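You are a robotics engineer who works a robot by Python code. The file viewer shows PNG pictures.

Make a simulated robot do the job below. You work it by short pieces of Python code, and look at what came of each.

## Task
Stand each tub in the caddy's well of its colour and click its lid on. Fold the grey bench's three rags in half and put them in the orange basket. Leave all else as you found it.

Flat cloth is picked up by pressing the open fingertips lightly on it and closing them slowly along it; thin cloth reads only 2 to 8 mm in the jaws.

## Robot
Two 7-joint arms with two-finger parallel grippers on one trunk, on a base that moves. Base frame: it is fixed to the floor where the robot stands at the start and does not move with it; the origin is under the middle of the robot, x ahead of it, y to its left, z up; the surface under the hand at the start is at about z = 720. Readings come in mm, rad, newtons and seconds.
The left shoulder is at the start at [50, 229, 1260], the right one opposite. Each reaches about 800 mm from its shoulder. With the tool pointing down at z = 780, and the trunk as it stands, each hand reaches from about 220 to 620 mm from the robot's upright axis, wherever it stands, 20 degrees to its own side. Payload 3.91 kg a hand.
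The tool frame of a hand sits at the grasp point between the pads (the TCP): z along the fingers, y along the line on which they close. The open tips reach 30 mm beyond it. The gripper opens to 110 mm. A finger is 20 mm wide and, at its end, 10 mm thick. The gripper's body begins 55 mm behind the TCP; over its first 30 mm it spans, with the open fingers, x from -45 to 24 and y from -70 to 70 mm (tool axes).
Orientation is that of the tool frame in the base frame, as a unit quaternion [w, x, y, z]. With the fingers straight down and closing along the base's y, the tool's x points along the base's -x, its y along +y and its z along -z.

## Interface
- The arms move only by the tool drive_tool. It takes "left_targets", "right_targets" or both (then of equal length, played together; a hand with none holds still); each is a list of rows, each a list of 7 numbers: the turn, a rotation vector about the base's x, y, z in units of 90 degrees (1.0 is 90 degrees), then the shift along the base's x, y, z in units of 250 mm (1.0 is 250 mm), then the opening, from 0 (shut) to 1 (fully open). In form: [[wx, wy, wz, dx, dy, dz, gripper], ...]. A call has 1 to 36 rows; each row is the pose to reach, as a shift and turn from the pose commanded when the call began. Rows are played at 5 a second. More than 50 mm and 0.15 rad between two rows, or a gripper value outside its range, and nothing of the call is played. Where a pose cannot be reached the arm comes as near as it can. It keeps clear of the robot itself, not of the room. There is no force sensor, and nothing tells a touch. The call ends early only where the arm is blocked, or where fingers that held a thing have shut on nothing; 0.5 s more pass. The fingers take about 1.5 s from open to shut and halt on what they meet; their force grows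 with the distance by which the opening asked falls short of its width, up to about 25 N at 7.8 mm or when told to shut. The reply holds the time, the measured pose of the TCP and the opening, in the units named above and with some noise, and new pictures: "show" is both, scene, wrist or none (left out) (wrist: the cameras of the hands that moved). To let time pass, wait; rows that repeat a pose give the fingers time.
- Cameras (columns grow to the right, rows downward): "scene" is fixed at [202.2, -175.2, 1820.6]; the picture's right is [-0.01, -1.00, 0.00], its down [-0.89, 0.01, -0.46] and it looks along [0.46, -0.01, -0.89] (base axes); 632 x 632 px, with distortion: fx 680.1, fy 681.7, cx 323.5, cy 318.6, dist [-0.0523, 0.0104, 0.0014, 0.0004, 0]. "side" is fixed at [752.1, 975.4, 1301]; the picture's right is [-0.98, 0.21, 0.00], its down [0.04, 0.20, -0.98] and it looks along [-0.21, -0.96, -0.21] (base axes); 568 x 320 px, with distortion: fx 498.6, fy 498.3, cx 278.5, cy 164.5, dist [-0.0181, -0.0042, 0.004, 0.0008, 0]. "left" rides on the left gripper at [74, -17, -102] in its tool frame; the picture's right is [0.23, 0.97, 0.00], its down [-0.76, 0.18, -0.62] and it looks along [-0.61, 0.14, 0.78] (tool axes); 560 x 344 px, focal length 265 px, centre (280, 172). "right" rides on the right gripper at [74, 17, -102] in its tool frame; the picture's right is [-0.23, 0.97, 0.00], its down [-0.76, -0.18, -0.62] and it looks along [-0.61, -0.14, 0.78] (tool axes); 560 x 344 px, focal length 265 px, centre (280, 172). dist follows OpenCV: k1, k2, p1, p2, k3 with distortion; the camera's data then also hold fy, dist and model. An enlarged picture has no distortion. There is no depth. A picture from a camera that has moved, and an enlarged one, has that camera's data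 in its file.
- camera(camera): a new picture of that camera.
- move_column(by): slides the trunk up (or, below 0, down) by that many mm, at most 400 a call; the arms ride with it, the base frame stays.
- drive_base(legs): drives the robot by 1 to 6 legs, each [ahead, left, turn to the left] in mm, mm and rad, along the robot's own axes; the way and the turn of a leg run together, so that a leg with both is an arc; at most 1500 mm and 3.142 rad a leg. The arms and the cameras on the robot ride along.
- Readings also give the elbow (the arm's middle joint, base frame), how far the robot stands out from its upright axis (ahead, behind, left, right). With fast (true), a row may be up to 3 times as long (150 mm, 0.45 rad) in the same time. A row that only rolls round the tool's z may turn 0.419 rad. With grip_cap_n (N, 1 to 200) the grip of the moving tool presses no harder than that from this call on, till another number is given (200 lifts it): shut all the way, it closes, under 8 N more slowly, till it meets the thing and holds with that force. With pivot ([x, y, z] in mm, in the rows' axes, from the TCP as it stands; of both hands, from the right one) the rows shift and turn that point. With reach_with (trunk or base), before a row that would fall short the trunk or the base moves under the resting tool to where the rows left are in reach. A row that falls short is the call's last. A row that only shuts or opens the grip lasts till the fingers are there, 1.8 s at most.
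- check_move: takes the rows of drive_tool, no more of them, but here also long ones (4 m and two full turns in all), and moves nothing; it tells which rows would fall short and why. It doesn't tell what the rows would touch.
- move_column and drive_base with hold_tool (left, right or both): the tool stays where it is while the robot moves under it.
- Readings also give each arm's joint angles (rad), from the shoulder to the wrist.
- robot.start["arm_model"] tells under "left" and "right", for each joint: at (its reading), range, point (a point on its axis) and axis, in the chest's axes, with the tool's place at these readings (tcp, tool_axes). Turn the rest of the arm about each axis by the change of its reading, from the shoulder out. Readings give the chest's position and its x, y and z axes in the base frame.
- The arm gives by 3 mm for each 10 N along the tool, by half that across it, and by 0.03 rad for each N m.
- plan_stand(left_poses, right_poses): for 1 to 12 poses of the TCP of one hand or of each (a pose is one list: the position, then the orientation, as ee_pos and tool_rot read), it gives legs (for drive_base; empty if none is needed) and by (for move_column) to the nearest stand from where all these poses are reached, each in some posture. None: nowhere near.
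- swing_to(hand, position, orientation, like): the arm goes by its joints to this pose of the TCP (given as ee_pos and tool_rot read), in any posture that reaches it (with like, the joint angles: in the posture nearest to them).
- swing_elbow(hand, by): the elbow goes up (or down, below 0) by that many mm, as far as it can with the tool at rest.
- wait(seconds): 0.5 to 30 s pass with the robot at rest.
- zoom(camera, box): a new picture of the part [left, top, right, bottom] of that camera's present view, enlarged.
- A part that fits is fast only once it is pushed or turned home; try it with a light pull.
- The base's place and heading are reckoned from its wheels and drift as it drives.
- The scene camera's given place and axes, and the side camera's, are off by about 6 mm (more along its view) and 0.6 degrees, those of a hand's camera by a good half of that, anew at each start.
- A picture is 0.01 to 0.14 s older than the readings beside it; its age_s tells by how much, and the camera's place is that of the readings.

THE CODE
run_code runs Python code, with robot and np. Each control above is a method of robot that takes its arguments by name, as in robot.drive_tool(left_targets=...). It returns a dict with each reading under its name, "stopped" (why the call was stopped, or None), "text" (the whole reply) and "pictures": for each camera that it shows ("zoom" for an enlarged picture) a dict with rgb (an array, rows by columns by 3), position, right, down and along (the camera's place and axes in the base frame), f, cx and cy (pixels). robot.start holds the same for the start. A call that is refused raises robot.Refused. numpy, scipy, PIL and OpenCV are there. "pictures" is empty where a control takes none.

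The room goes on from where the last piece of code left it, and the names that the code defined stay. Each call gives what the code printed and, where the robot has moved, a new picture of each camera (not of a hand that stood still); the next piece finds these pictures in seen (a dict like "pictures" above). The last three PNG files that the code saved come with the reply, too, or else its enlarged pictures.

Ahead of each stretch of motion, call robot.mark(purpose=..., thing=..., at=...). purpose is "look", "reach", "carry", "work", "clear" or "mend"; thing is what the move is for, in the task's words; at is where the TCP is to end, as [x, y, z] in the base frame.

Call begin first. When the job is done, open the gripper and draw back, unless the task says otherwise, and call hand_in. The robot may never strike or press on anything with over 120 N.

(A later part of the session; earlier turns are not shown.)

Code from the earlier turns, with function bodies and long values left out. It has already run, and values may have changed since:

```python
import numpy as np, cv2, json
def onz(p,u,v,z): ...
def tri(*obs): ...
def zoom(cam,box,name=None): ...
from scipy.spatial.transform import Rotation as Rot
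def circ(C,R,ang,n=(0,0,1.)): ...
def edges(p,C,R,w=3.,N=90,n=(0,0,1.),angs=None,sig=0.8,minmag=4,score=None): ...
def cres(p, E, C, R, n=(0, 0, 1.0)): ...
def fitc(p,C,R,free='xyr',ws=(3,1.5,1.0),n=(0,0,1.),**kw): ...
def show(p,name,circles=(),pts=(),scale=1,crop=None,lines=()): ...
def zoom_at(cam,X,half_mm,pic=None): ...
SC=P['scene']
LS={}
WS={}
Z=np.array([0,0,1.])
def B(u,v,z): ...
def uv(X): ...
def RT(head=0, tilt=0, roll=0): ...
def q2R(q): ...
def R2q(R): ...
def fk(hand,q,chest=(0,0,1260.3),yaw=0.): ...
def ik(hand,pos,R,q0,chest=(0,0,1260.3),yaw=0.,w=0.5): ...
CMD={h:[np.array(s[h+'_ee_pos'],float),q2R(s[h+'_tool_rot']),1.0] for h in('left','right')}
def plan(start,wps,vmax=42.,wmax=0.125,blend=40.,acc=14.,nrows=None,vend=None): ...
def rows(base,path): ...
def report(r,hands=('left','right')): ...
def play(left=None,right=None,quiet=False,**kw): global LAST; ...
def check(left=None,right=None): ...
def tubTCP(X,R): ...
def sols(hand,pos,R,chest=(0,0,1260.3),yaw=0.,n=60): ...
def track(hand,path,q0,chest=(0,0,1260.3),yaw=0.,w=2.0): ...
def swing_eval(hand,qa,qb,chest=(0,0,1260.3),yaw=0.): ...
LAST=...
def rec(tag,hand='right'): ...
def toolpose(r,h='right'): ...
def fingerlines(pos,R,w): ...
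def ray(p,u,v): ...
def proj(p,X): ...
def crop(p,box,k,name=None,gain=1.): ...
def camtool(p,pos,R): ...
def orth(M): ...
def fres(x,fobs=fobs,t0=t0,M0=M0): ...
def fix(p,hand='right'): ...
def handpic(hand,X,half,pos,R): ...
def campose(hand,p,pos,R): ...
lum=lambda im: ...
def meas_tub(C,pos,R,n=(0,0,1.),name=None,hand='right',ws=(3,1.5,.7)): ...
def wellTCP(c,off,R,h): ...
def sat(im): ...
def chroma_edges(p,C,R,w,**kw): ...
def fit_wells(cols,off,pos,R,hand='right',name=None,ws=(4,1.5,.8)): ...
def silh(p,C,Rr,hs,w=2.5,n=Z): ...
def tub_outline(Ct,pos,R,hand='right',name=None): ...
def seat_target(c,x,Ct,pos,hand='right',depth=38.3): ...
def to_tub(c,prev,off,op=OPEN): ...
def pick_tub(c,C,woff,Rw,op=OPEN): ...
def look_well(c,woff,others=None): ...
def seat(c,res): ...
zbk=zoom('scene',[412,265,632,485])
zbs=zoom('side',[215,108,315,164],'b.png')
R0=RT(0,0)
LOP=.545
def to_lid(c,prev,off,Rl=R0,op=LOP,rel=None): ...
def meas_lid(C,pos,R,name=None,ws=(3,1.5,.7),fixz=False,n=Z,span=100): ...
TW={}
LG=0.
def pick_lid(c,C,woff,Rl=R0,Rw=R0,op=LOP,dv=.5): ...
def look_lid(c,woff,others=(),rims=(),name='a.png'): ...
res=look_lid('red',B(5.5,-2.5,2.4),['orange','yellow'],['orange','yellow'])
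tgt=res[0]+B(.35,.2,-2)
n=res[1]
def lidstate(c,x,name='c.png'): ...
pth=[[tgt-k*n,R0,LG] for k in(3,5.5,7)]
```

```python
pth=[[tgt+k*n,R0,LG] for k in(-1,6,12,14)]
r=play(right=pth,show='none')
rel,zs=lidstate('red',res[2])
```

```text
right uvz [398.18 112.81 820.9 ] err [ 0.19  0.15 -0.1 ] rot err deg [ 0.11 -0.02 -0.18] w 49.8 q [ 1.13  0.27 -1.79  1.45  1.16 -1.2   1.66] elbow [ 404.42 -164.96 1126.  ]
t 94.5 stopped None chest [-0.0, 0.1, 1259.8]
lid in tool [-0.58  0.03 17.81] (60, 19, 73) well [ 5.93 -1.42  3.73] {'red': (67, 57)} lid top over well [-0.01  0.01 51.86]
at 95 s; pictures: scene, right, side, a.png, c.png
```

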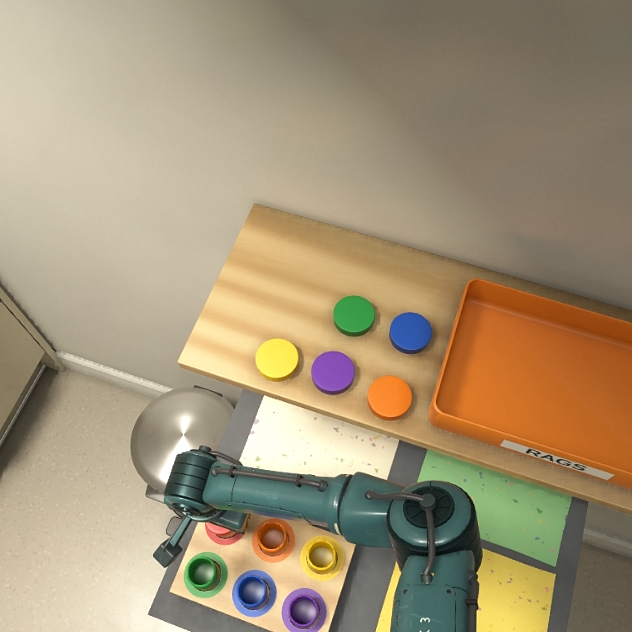

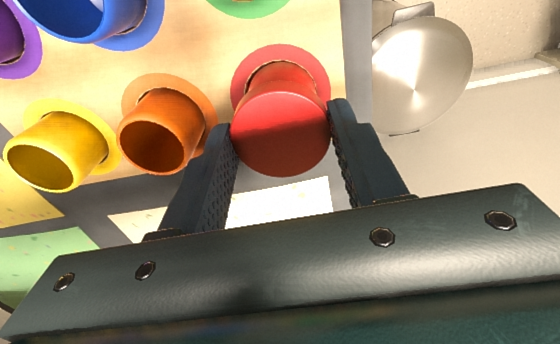

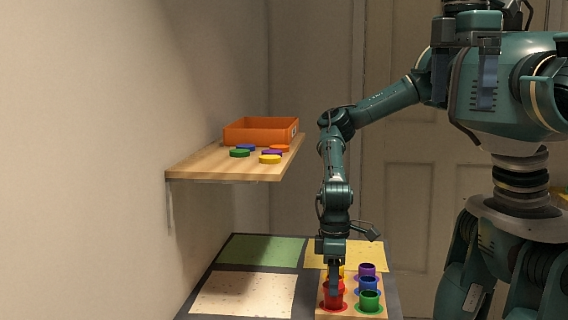

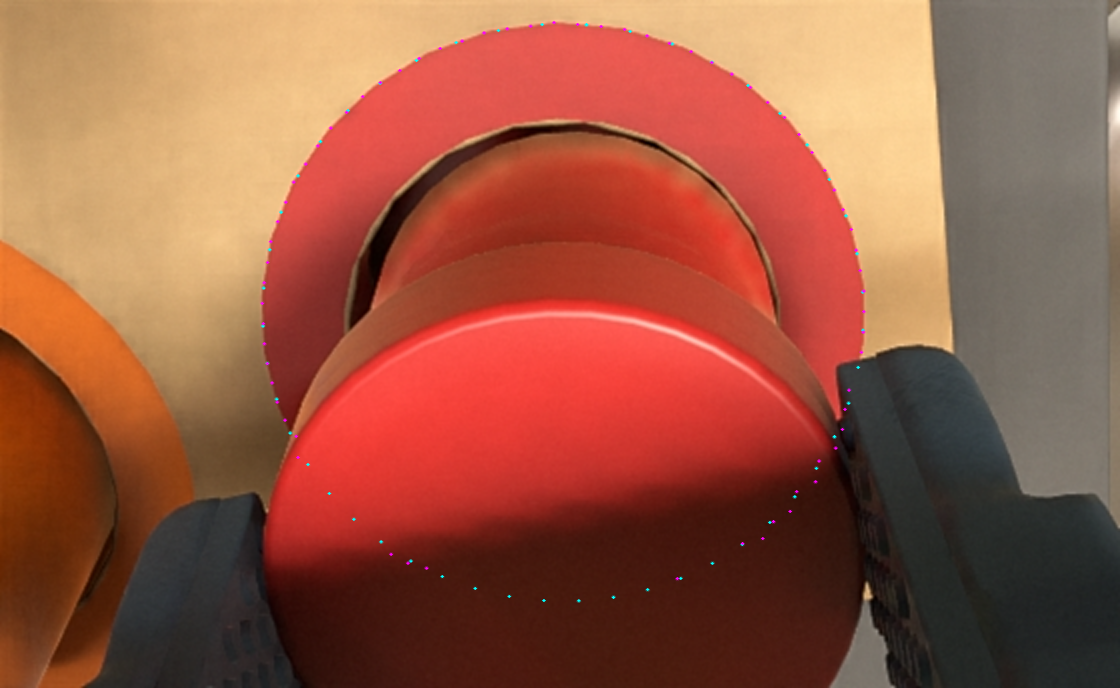

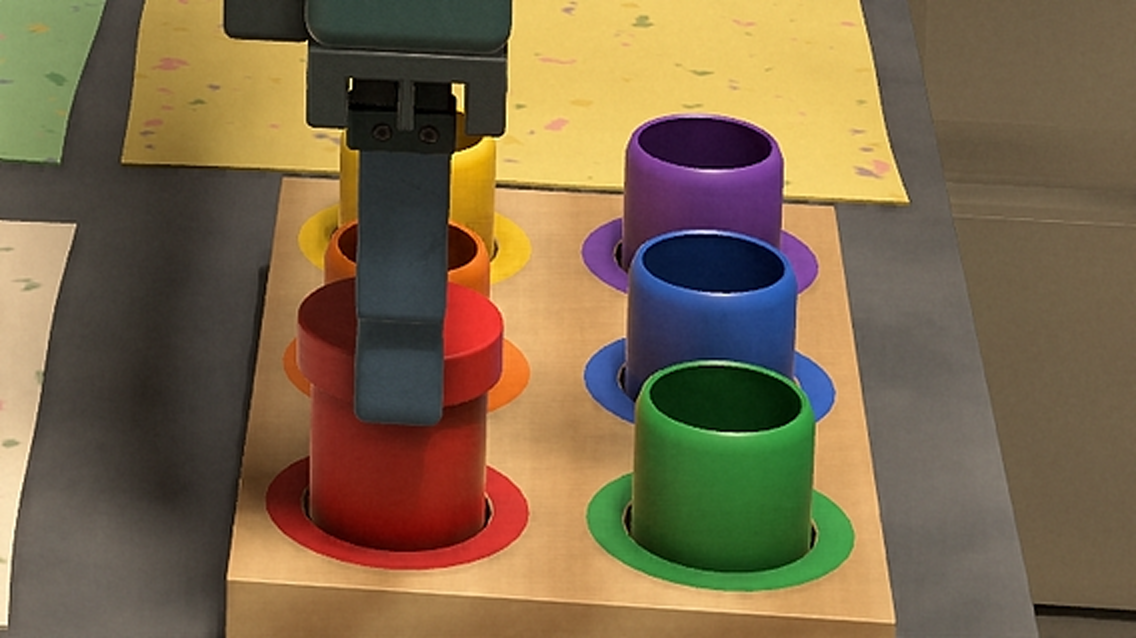

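```python
def setback(tgt,n):
    Rw=CMD['right'][1]
    return play(right=[[tgt+k*n,Rw,LG] for k in(9,3,0)],show='none',quiet=True)
def next_lid(c,prev,off,Rl=R0,op=LOP):
    r=to_lid(c,prev+' lid',off,Rl=Rl,op=op)
    if r is None: return None
    pos,R=toolpose(r)
    C,q=meas_lid(LS[c][:3]+off,pos,R,name='a.png');print(c,'lid offset',uv(C-LS[c][:3]),q);return C
setback(tgt,n)
C=next_lid('yellow','red',B(4,-3.3,4.3),op=.53)
```

```text
right uvz [ 549.15   63.7  1131.6 ] err [ 0.04  0.23 -0.7 ] rot err deg [ 0.09 -0.13  0.06] w 58.8 q [ 1.63  0.46 -1.46  1.35  1.59 -1.71  1.24] elbow [ 435.07 -211.46 1278.  ]
t 99.6 stopped None chest [-0.1, 0.1, 1258.6]
yellow lid offset [ 3.83 -3.46  4.8 ] (60, 20, 80)
at 100 s; pictures: scene, right, side, a.png
```

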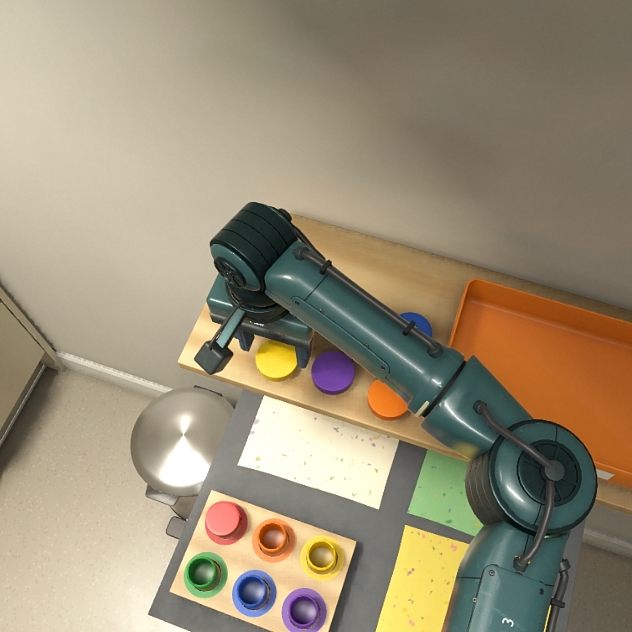

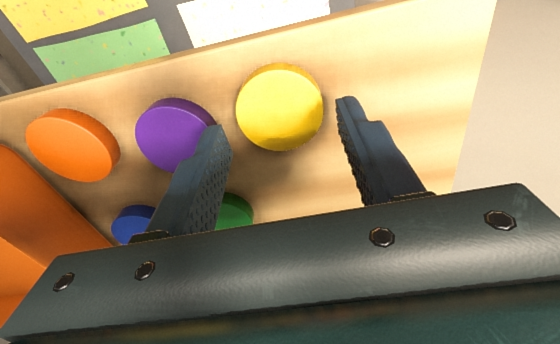

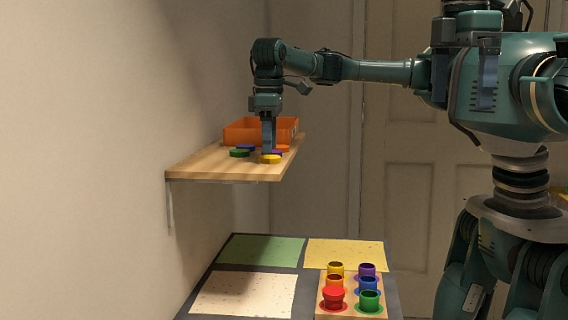

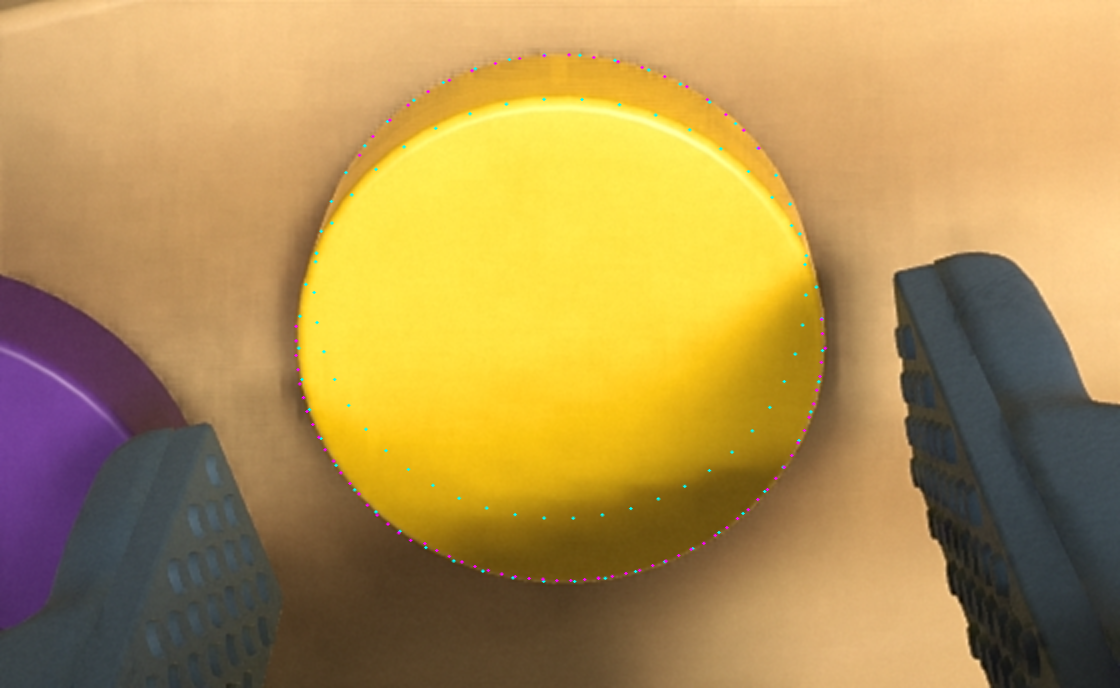

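```python
r=pick_lid('yellow',C,B(5.8,-1.4,3.5),op=.53,dv=.8)
if r: res=look_lid('yellow',B(5.8,-1.4,3.5),['orange'],['orange'])
zs=zoom('side',[290,240,414,310]);show(zs,'c.png',scale=2)
```

```text
width 49.8 None
right uvz [397.85 -43.42 832.4 ] err [-0.69  0.06 -0.4 ] rot err deg [0.13 0.09 0.06] w 49.8 q [ 1.06  0.78 -1.76  1.88  1.03 -1.19  1.59] elbow [ 386.96 -318.31 1142.9 ]
t 105.3 stopped None chest [-0.2, -0.0, 1259.8]
lid in tool [-0.38  0.03 18.56] (60, 20, 77)
well [ 5.72 -0.68  3.72] [ 0.9  -0.11 -1.1 ] {'yellow': (58, 54), 'orange': (68, 65)}
 rim orange [ 0.05  0.15 -1.16] (90, 90)
shift to 2 mm above rim [  0.4    0.27 -24.61]
at 105 s; pictures: scene, right, side, b.png, a.png, c.png
```

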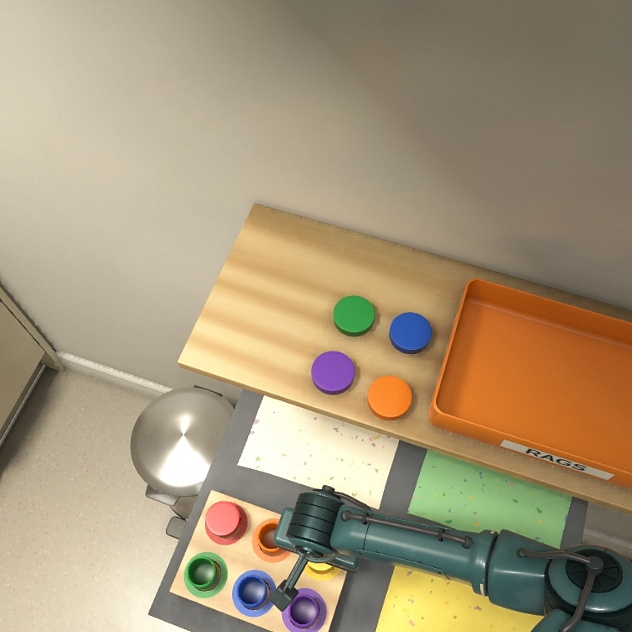

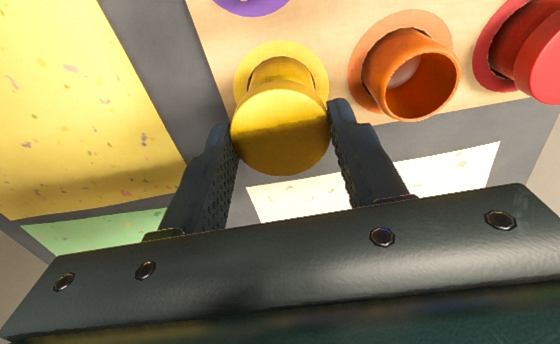

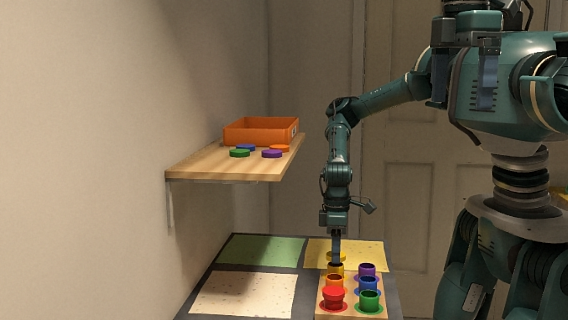

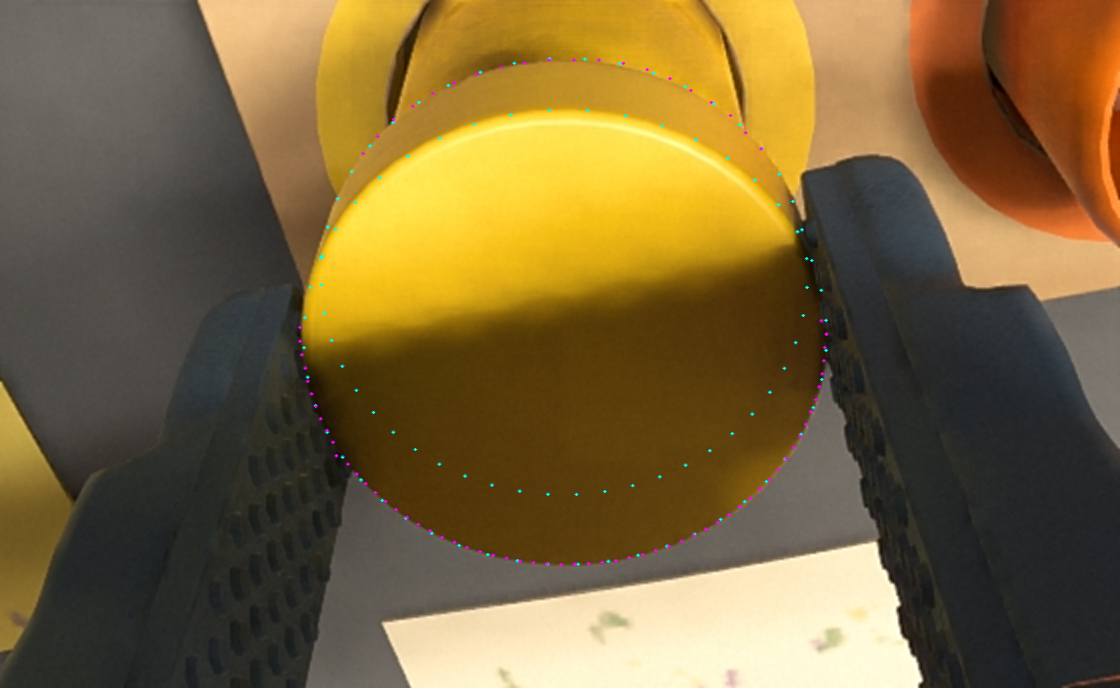

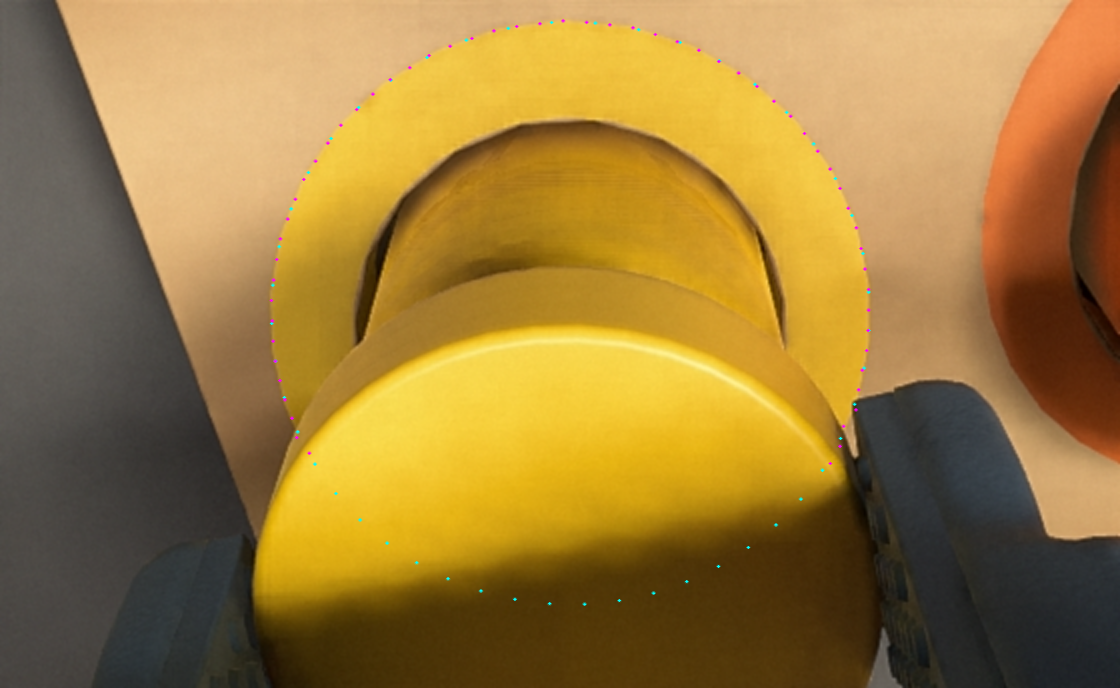

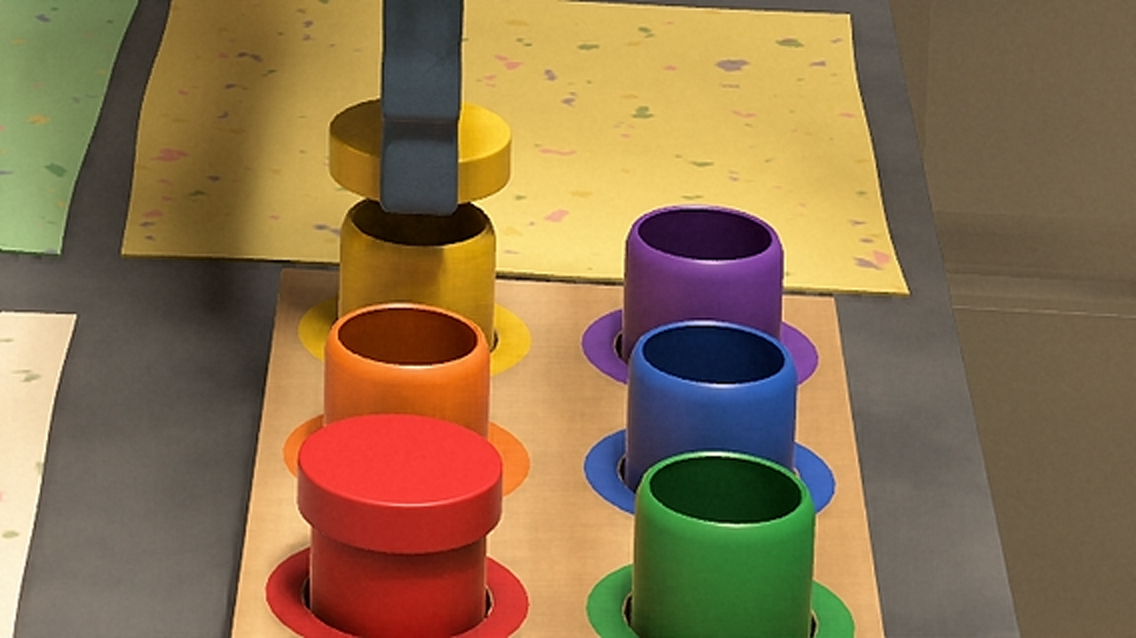

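```python
def press(c,res,box=[290,240,414,310]):
    tgt,n,x=res;Rw=CMD['right'][1]
    robot.mark(purpose='work',thing=c+' lid, pressed home on the '+c+' tub and tried with a light pull',at=list(map(float,tgt)))
    pth=[[tgt+k*n,Rw,LG] for k in(20.5,14,8,3,-1.5,-5,-7.5)]
    r=play(right=pth,show='none')
    pos,R=toolpose(r)
    Cl,q=meas_lid(pos-18*Z,pos,R,ws=(4,1.5,.7));x,q2=fit_wells([c],x[:3],pos,R,ws=(2.5,1.2,.7))
    rel=Cl-WS[c][:3]-x[:3];print('pressed: lid in tool',R.inv().apply(Cl-pos),q,q2,'lid top over well',uv(rel))
    show(zoom('side',box),'b.png',scale=2)
    if r['stopped'] or rel[2]>39.2: return False
    r=play(right=[[tgt+k*n,Rw,LG] for k in(-1,6,12,14)],show='none',quiet=True)
    pos,R=toolpose(r)
    show(handpic('right',WS[c][:3]+x[:3],38,pos,R),'a.png',scale=2)
    show(zoom('side',box),'c.png',scale=2)
    return True
print(press('yellow',res))
```

```text
right uvz [398.31 -42.93 807.7 ] err [0.12 0.07 7.41] rot err deg [-0.25 -0.07 -0.05] w 49.8 q [ 1.04  0.74 -1.79  1.8   1.   -1.14  1.59] elbow [ 386.06 -310.33 1133.  ]
t 106.9 stopped None chest [-1.1, 0.2, 1260.0]
pressed: lid in tool [-0.44 -0.02 18.52] (60, 19, 76) {'yellow': (53, 51)} lid top over well [-0.61  0.46 37.69]
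True
at 108 s; pictures: scene, right, side, b.png, a.png, c.png
```

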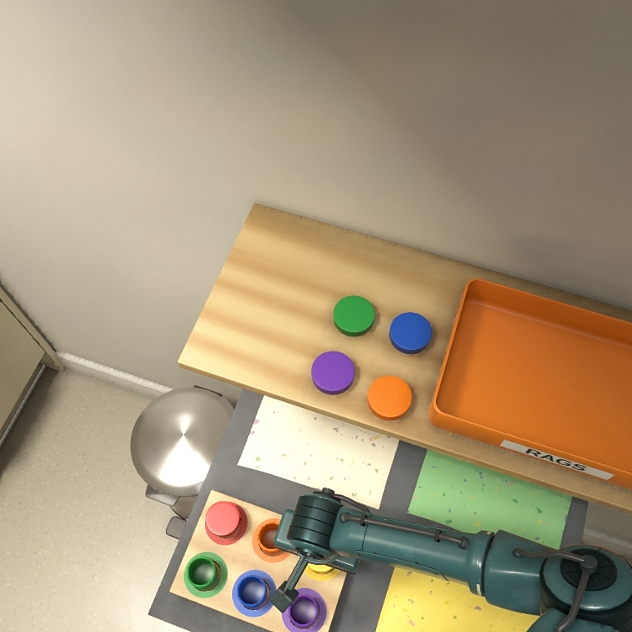

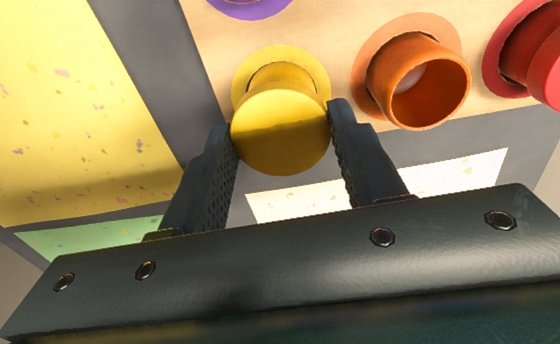

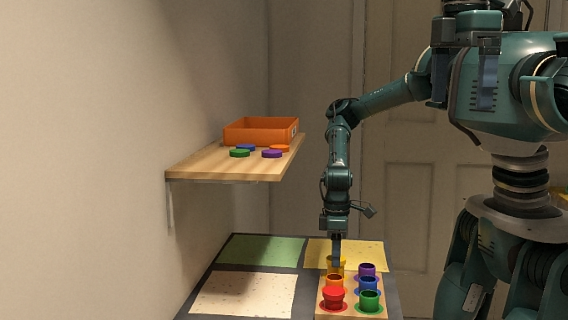

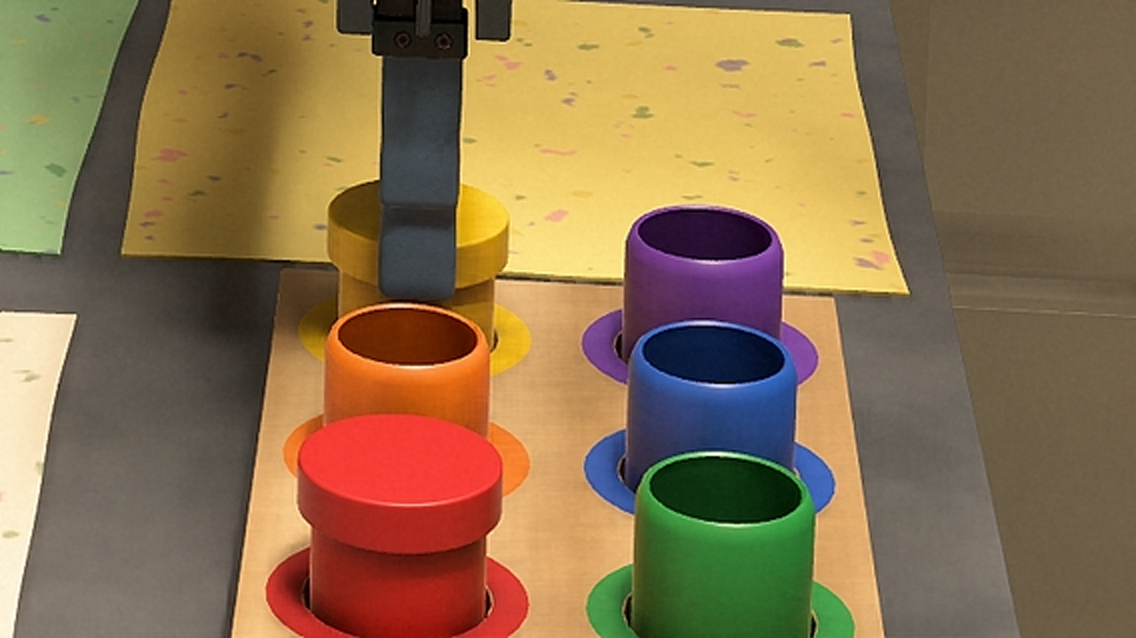

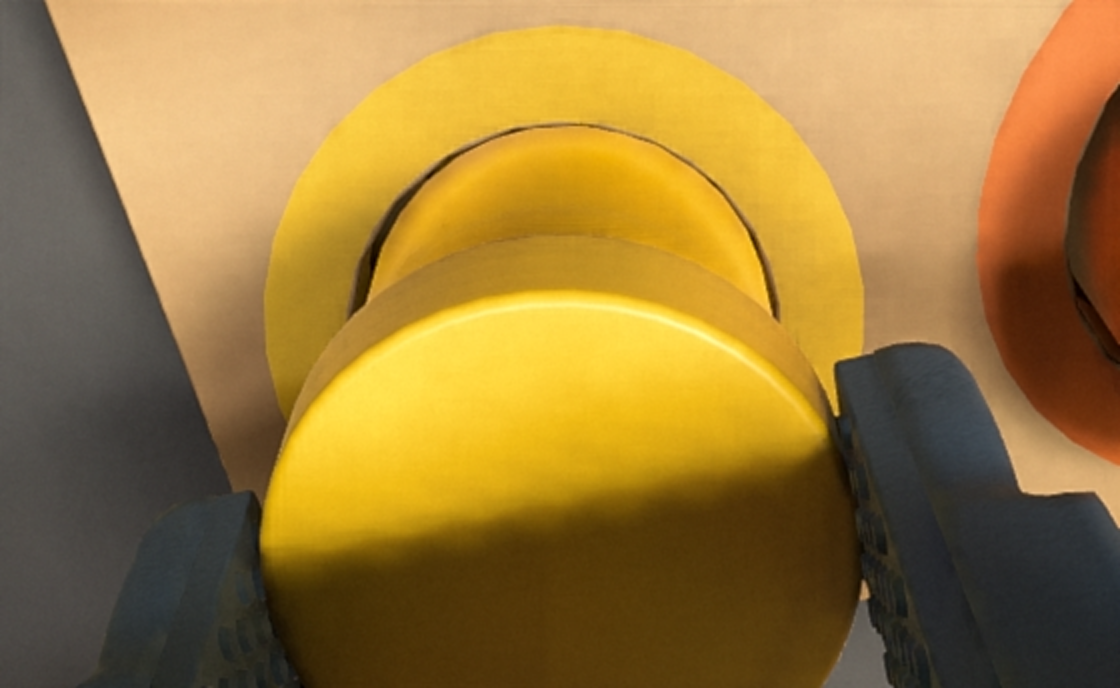

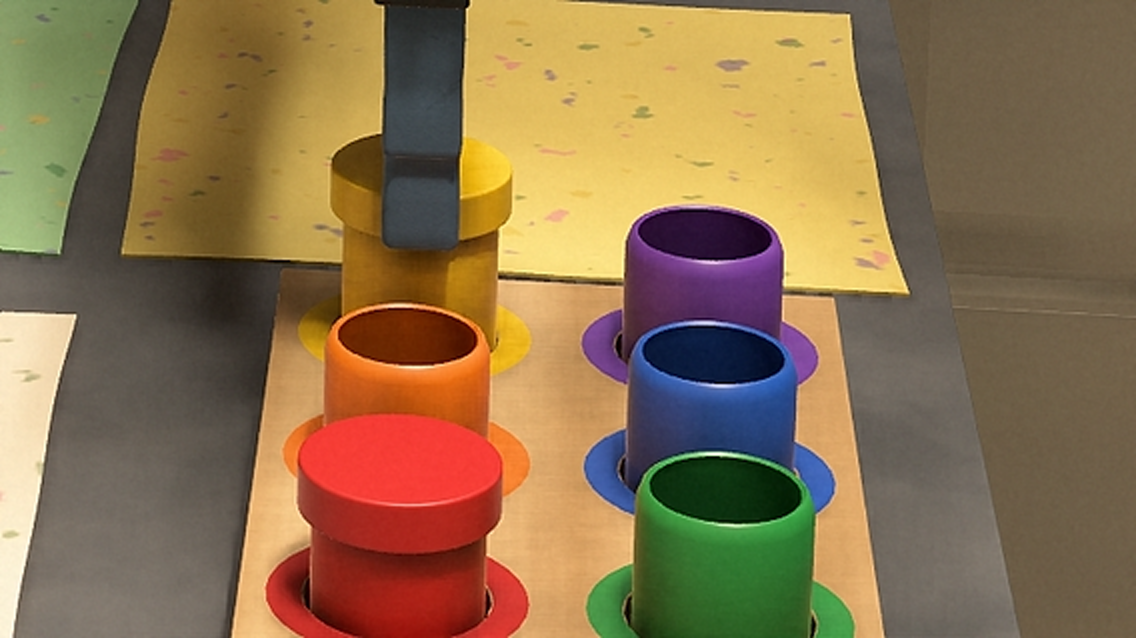

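```python
setback(res[0]+B(.4,-.3,0),res[1])
C=next_lid('purple','yellow',B(3.7,-3.1,5),op=.535)
```

```text
right uvz [ 555.45   -5.02 1133.2 ] err [-0.09 -0.56  0.2 ] rot err deg [ 0.21 -0.15  0.06] w 58.8 q [ 1.6   0.66 -1.42  1.49  1.58 -1.74  1.19] elbow [ 426.98 -272.88 1271.1 ]
t 113.0 stopped None chest [-0.0, -0.1, 1260.2]
purple lid offset [ 3.34 -3.2   4.77] (60, 20, 81)
at 113 s; pictures: scene, right, side, a.png
```

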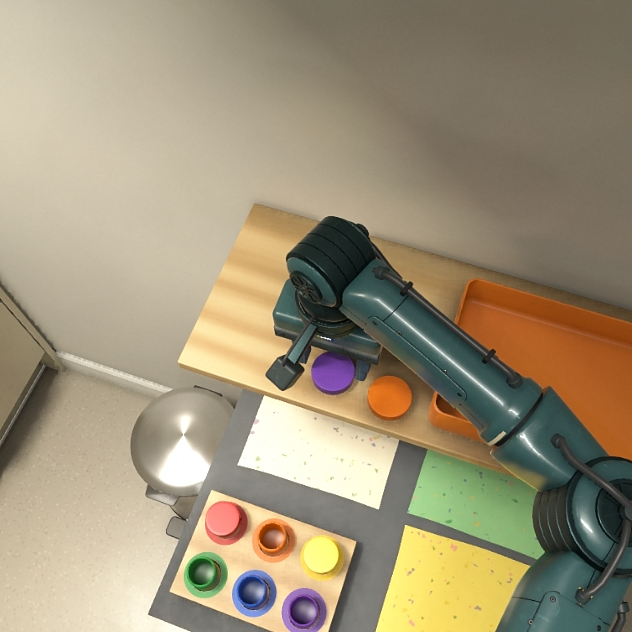

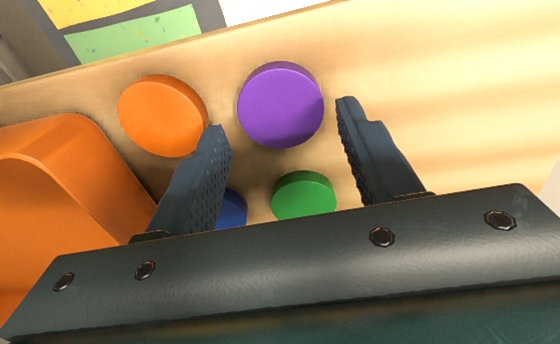

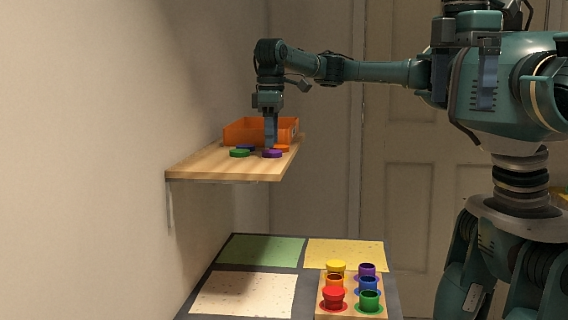

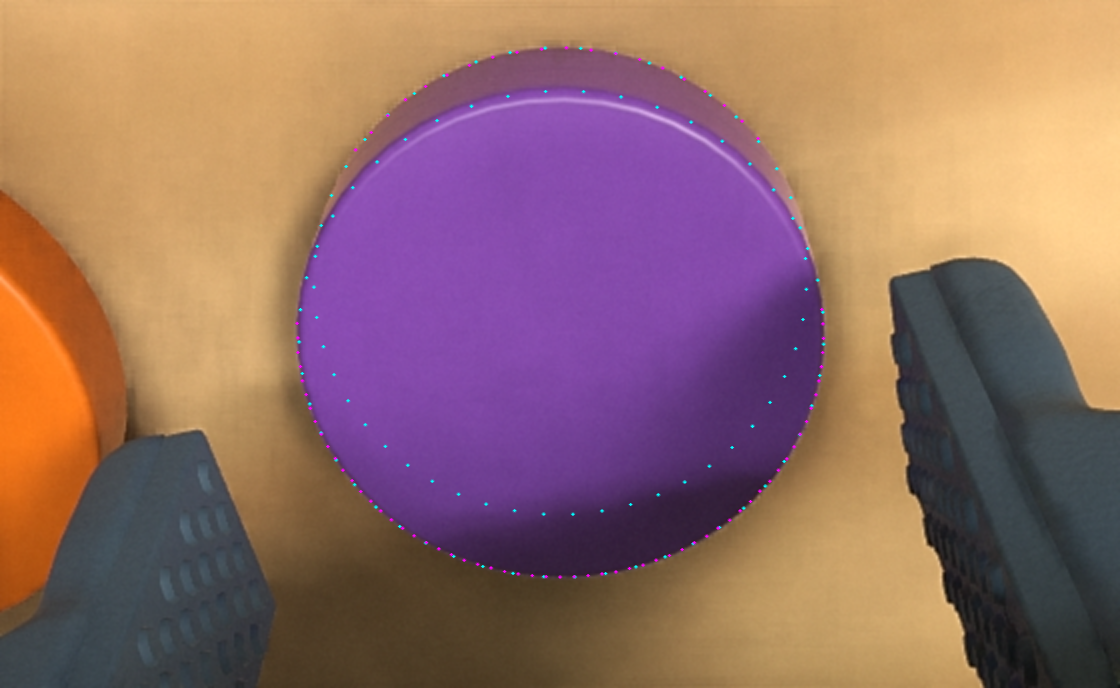

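```python
r=pick_lid('purple',C,B(6,-.8,3),op=.535,dv=.2)
if r: res=look_lid('purple',B(6,-.8,3),['blue'],['blue'])
zs=zoom('side',[290,240,414,310]);show(zs,'c.png',scale=2)
```

```text
width 49.8 None
right uvz [318.58 -43.57 831.7 ] err [ 0.06 -0.05 -0.6 ] rot err deg [ 0.23 -0.04  0.06] w 49.8 q [ 1.02  0.76 -1.85  2.08  0.86 -1.24  1.85] elbow [ 381.17 -317.33 1131.  ]
t 118.8 stopped None chest [-0.0, -0.1, 1260.3]
lid in tool [-0.51  0.03 18.32] (60, 20, 71)
well [ 5.7  -0.76  2.65] [ 0.72  0.02 -1.  ] {'purple': (60, 56), 'blue': (73, 67)}
 rim blue [ 0.    0.18 -1.29] (90, 90)
shift to 2 mm above rim [ -0.7   -0.48 -25.23]
at 119 s; pictures: scene, right, side, b.png, a.png, c.png
```

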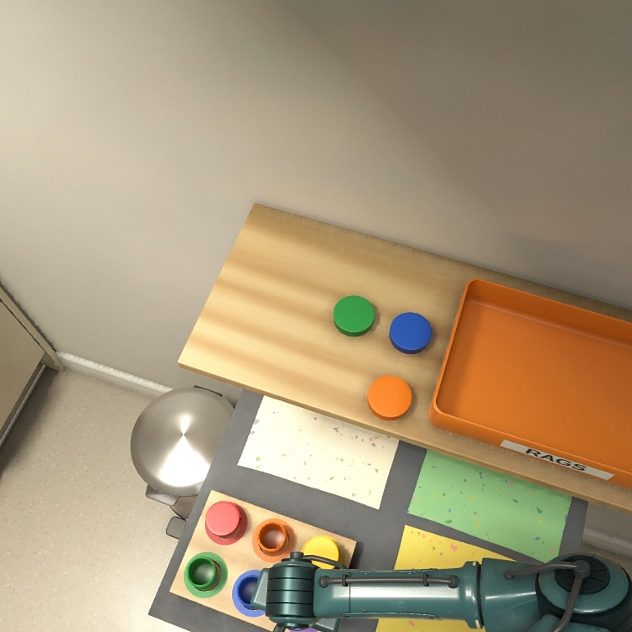

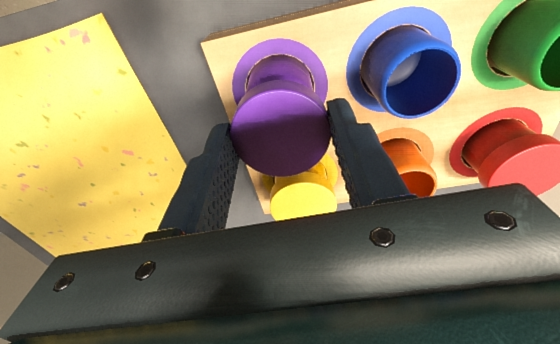

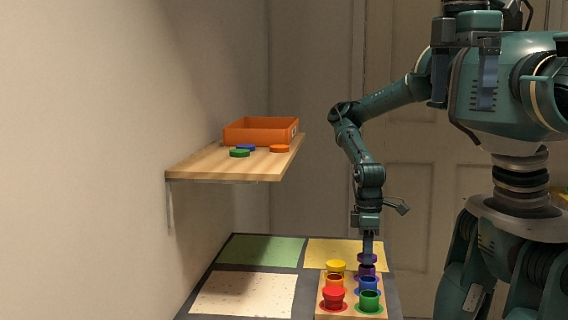

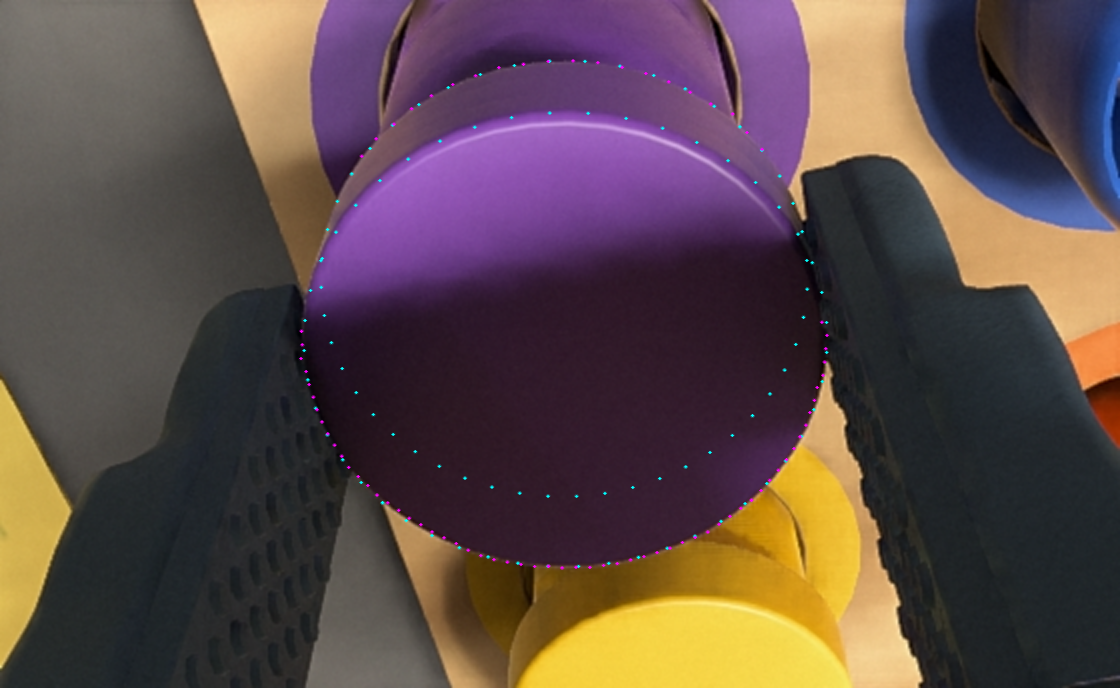

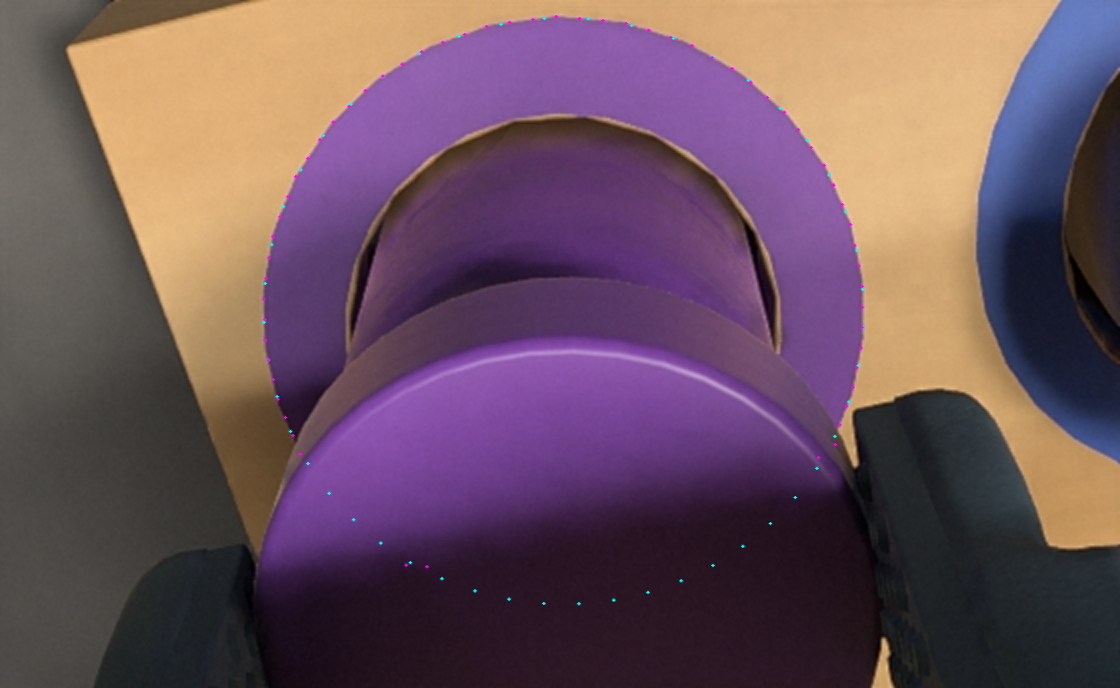

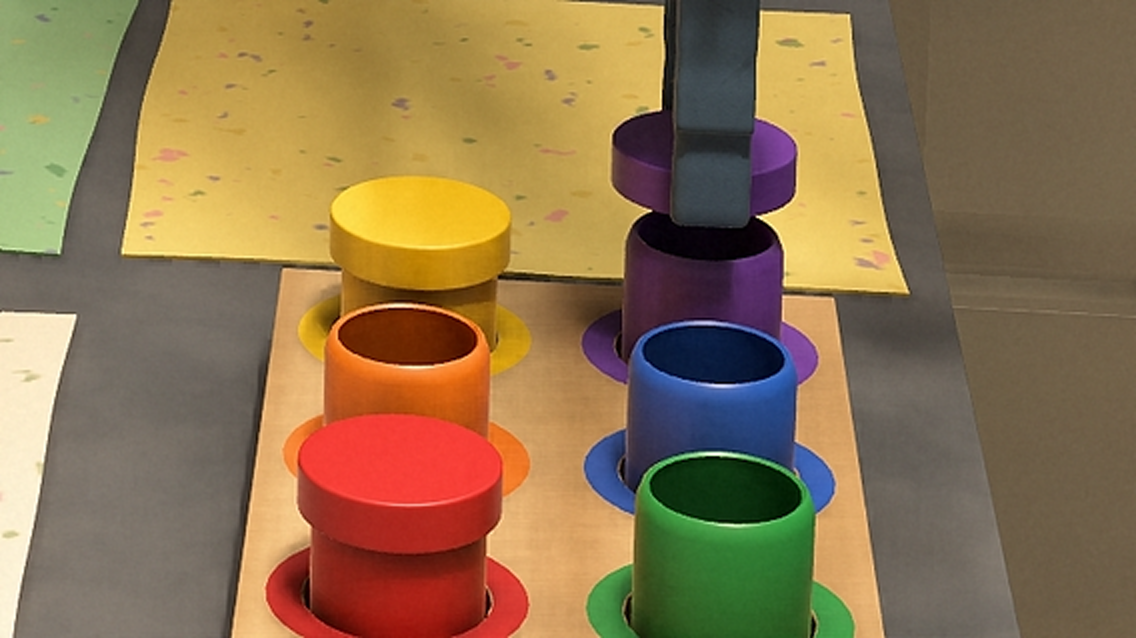

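```python
res=(res[0]+B(.2,0,0),res[1],res[2])
print(press('purple',res))
```

```text
right uvz [317.92 -43.81 806.7 ] err [-0.06  0.19  7.73] rot err deg [-0.25 -0.07 -0.05] w 49.8 q [ 0.97  0.73 -1.85  2.    0.82 -1.2   1.84] elbow [ 376.91 -311.23 1118.  ]
t 120.4 stopped None chest [-1.1, 0.3, 1260.5]
pressed: lid in tool [-0.63 -0.07 18.76] (60, 20, 77) {'purple': (53, 49)} lid top over well [-0.61 -0.01 38.16]
True
at 122 s; pictures: scene, right, side, b.png, a.png, c.png
```

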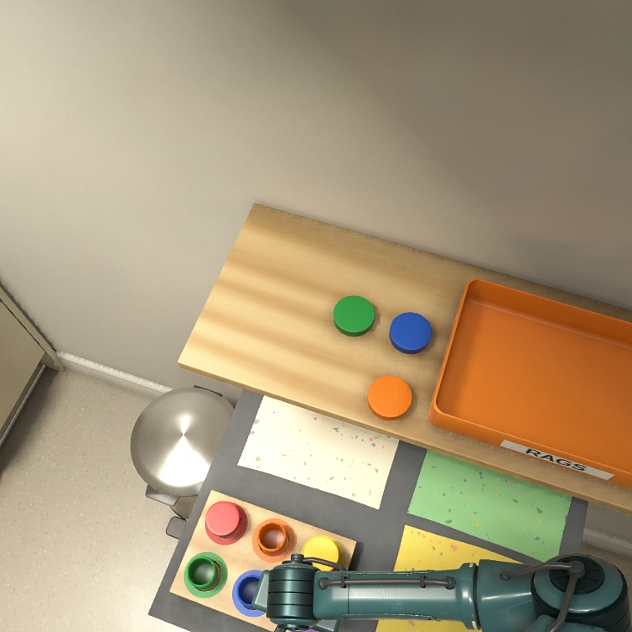

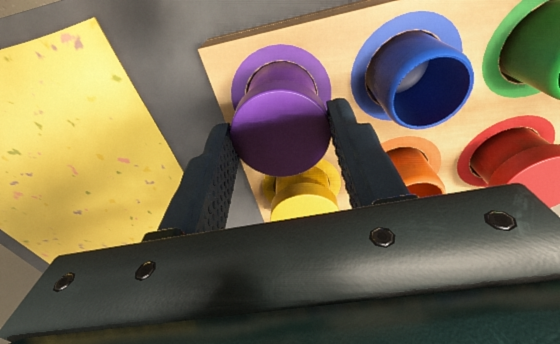

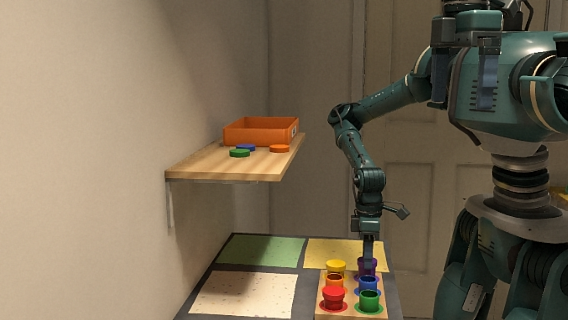

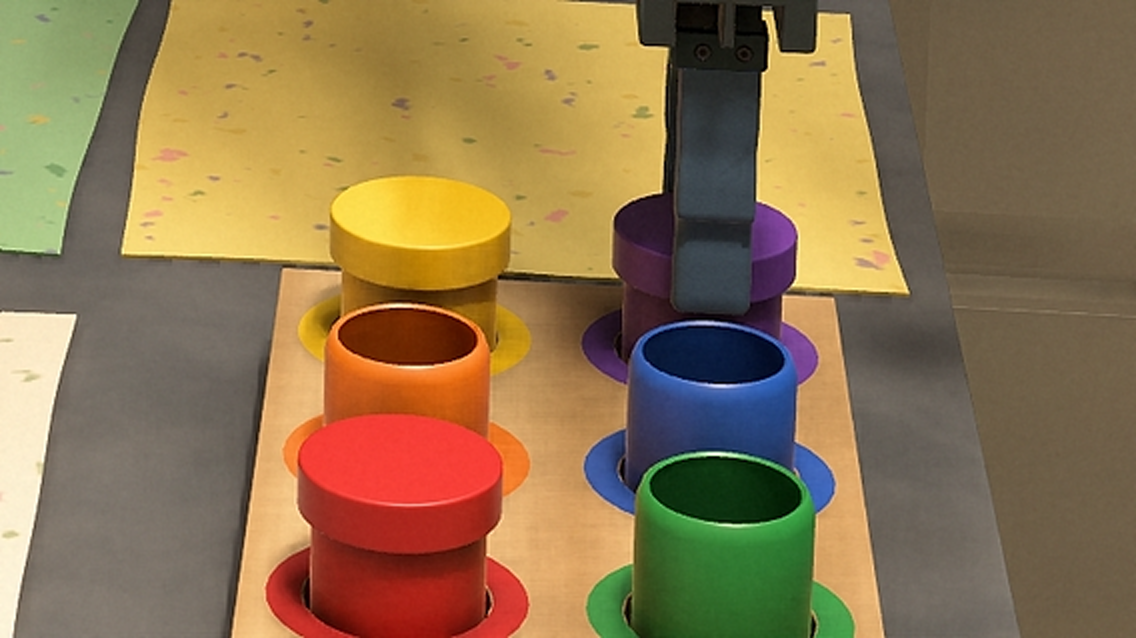

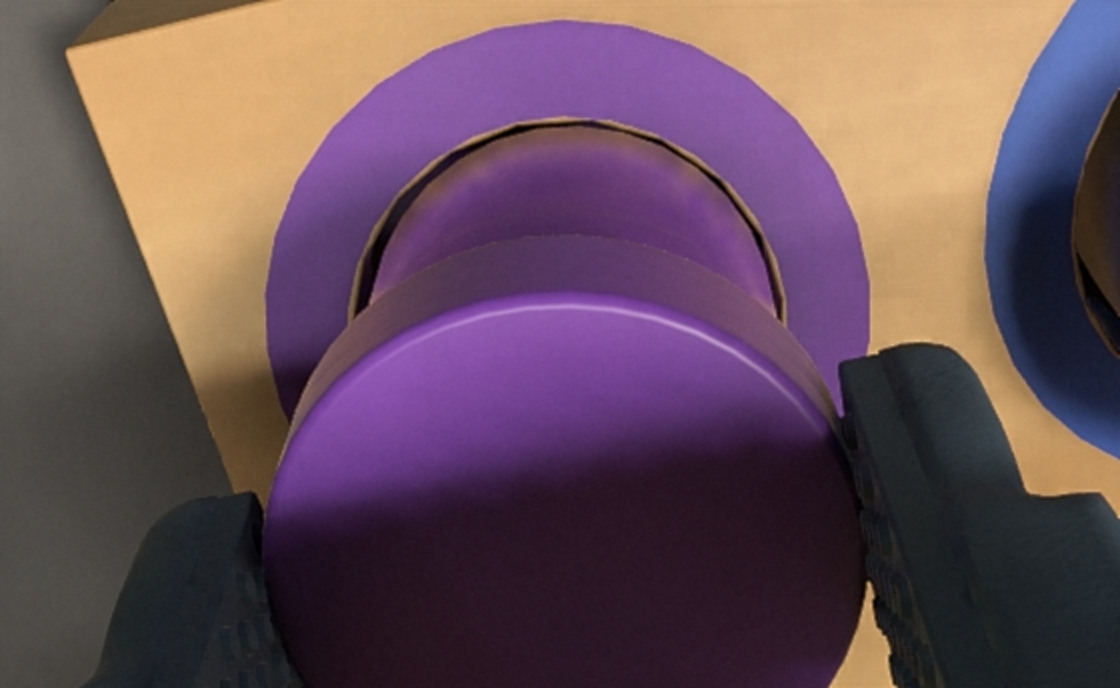

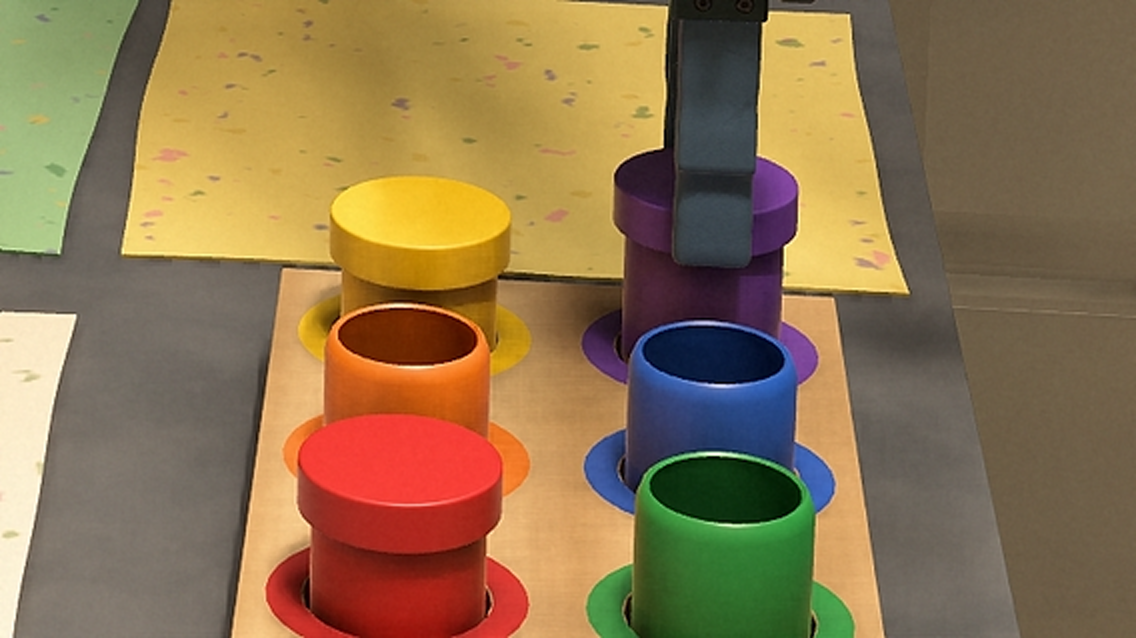

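```python
for nm,a,b in [('near-left top',(64,408),(408,121)),('far-left top',(165,48),(50,116))]:
    X,e=tri((zbk,*a),(zbs,*b));print(nm,uv(X),e)
print('left wall outer',uv(onz(zbk,155,62,1118)),uv(onz(zbk,61,390,1118)),'foot',uv(onz(zbk,46,430,1072)))
R50=RT(50,0)
setback(res[0]+B(.3,0,0),res[1])
C=next_lid('orange','purple',B(3.3,-3,4.8),Rl=R50,op=.535)
```

```text
near-left top [ 528.5  -125.39 1119.76] [2.4, 2.4]
far-left top [ 698.88 -124.36 1119.28] [2.1, 2.1]
left wall outer [ 694.08 -121.8  1118.  ] [ 538.53 -122.36 1118.  ] foot [ 538.6  -122.85 1072.  ]
right uvz [ 546.57  -77.06 1132.7 ] err [-0.17 -0.37 -0.1 ] rot err deg [ 0.03 -0.11  0.01] w 58.8 q [ 1.72  0.88 -1.58  1.66  1.68 -1.67  0.26] elbow [ 401.   -338.94 1290.9 ]
t 127.5 stopped None chest [0.1, 0.0, 1259.6]
orange lid offset [ 3.32 -2.28  5.16] (60, 20, 81)
at 127 s; pictures: scene, right, side, a.png
```

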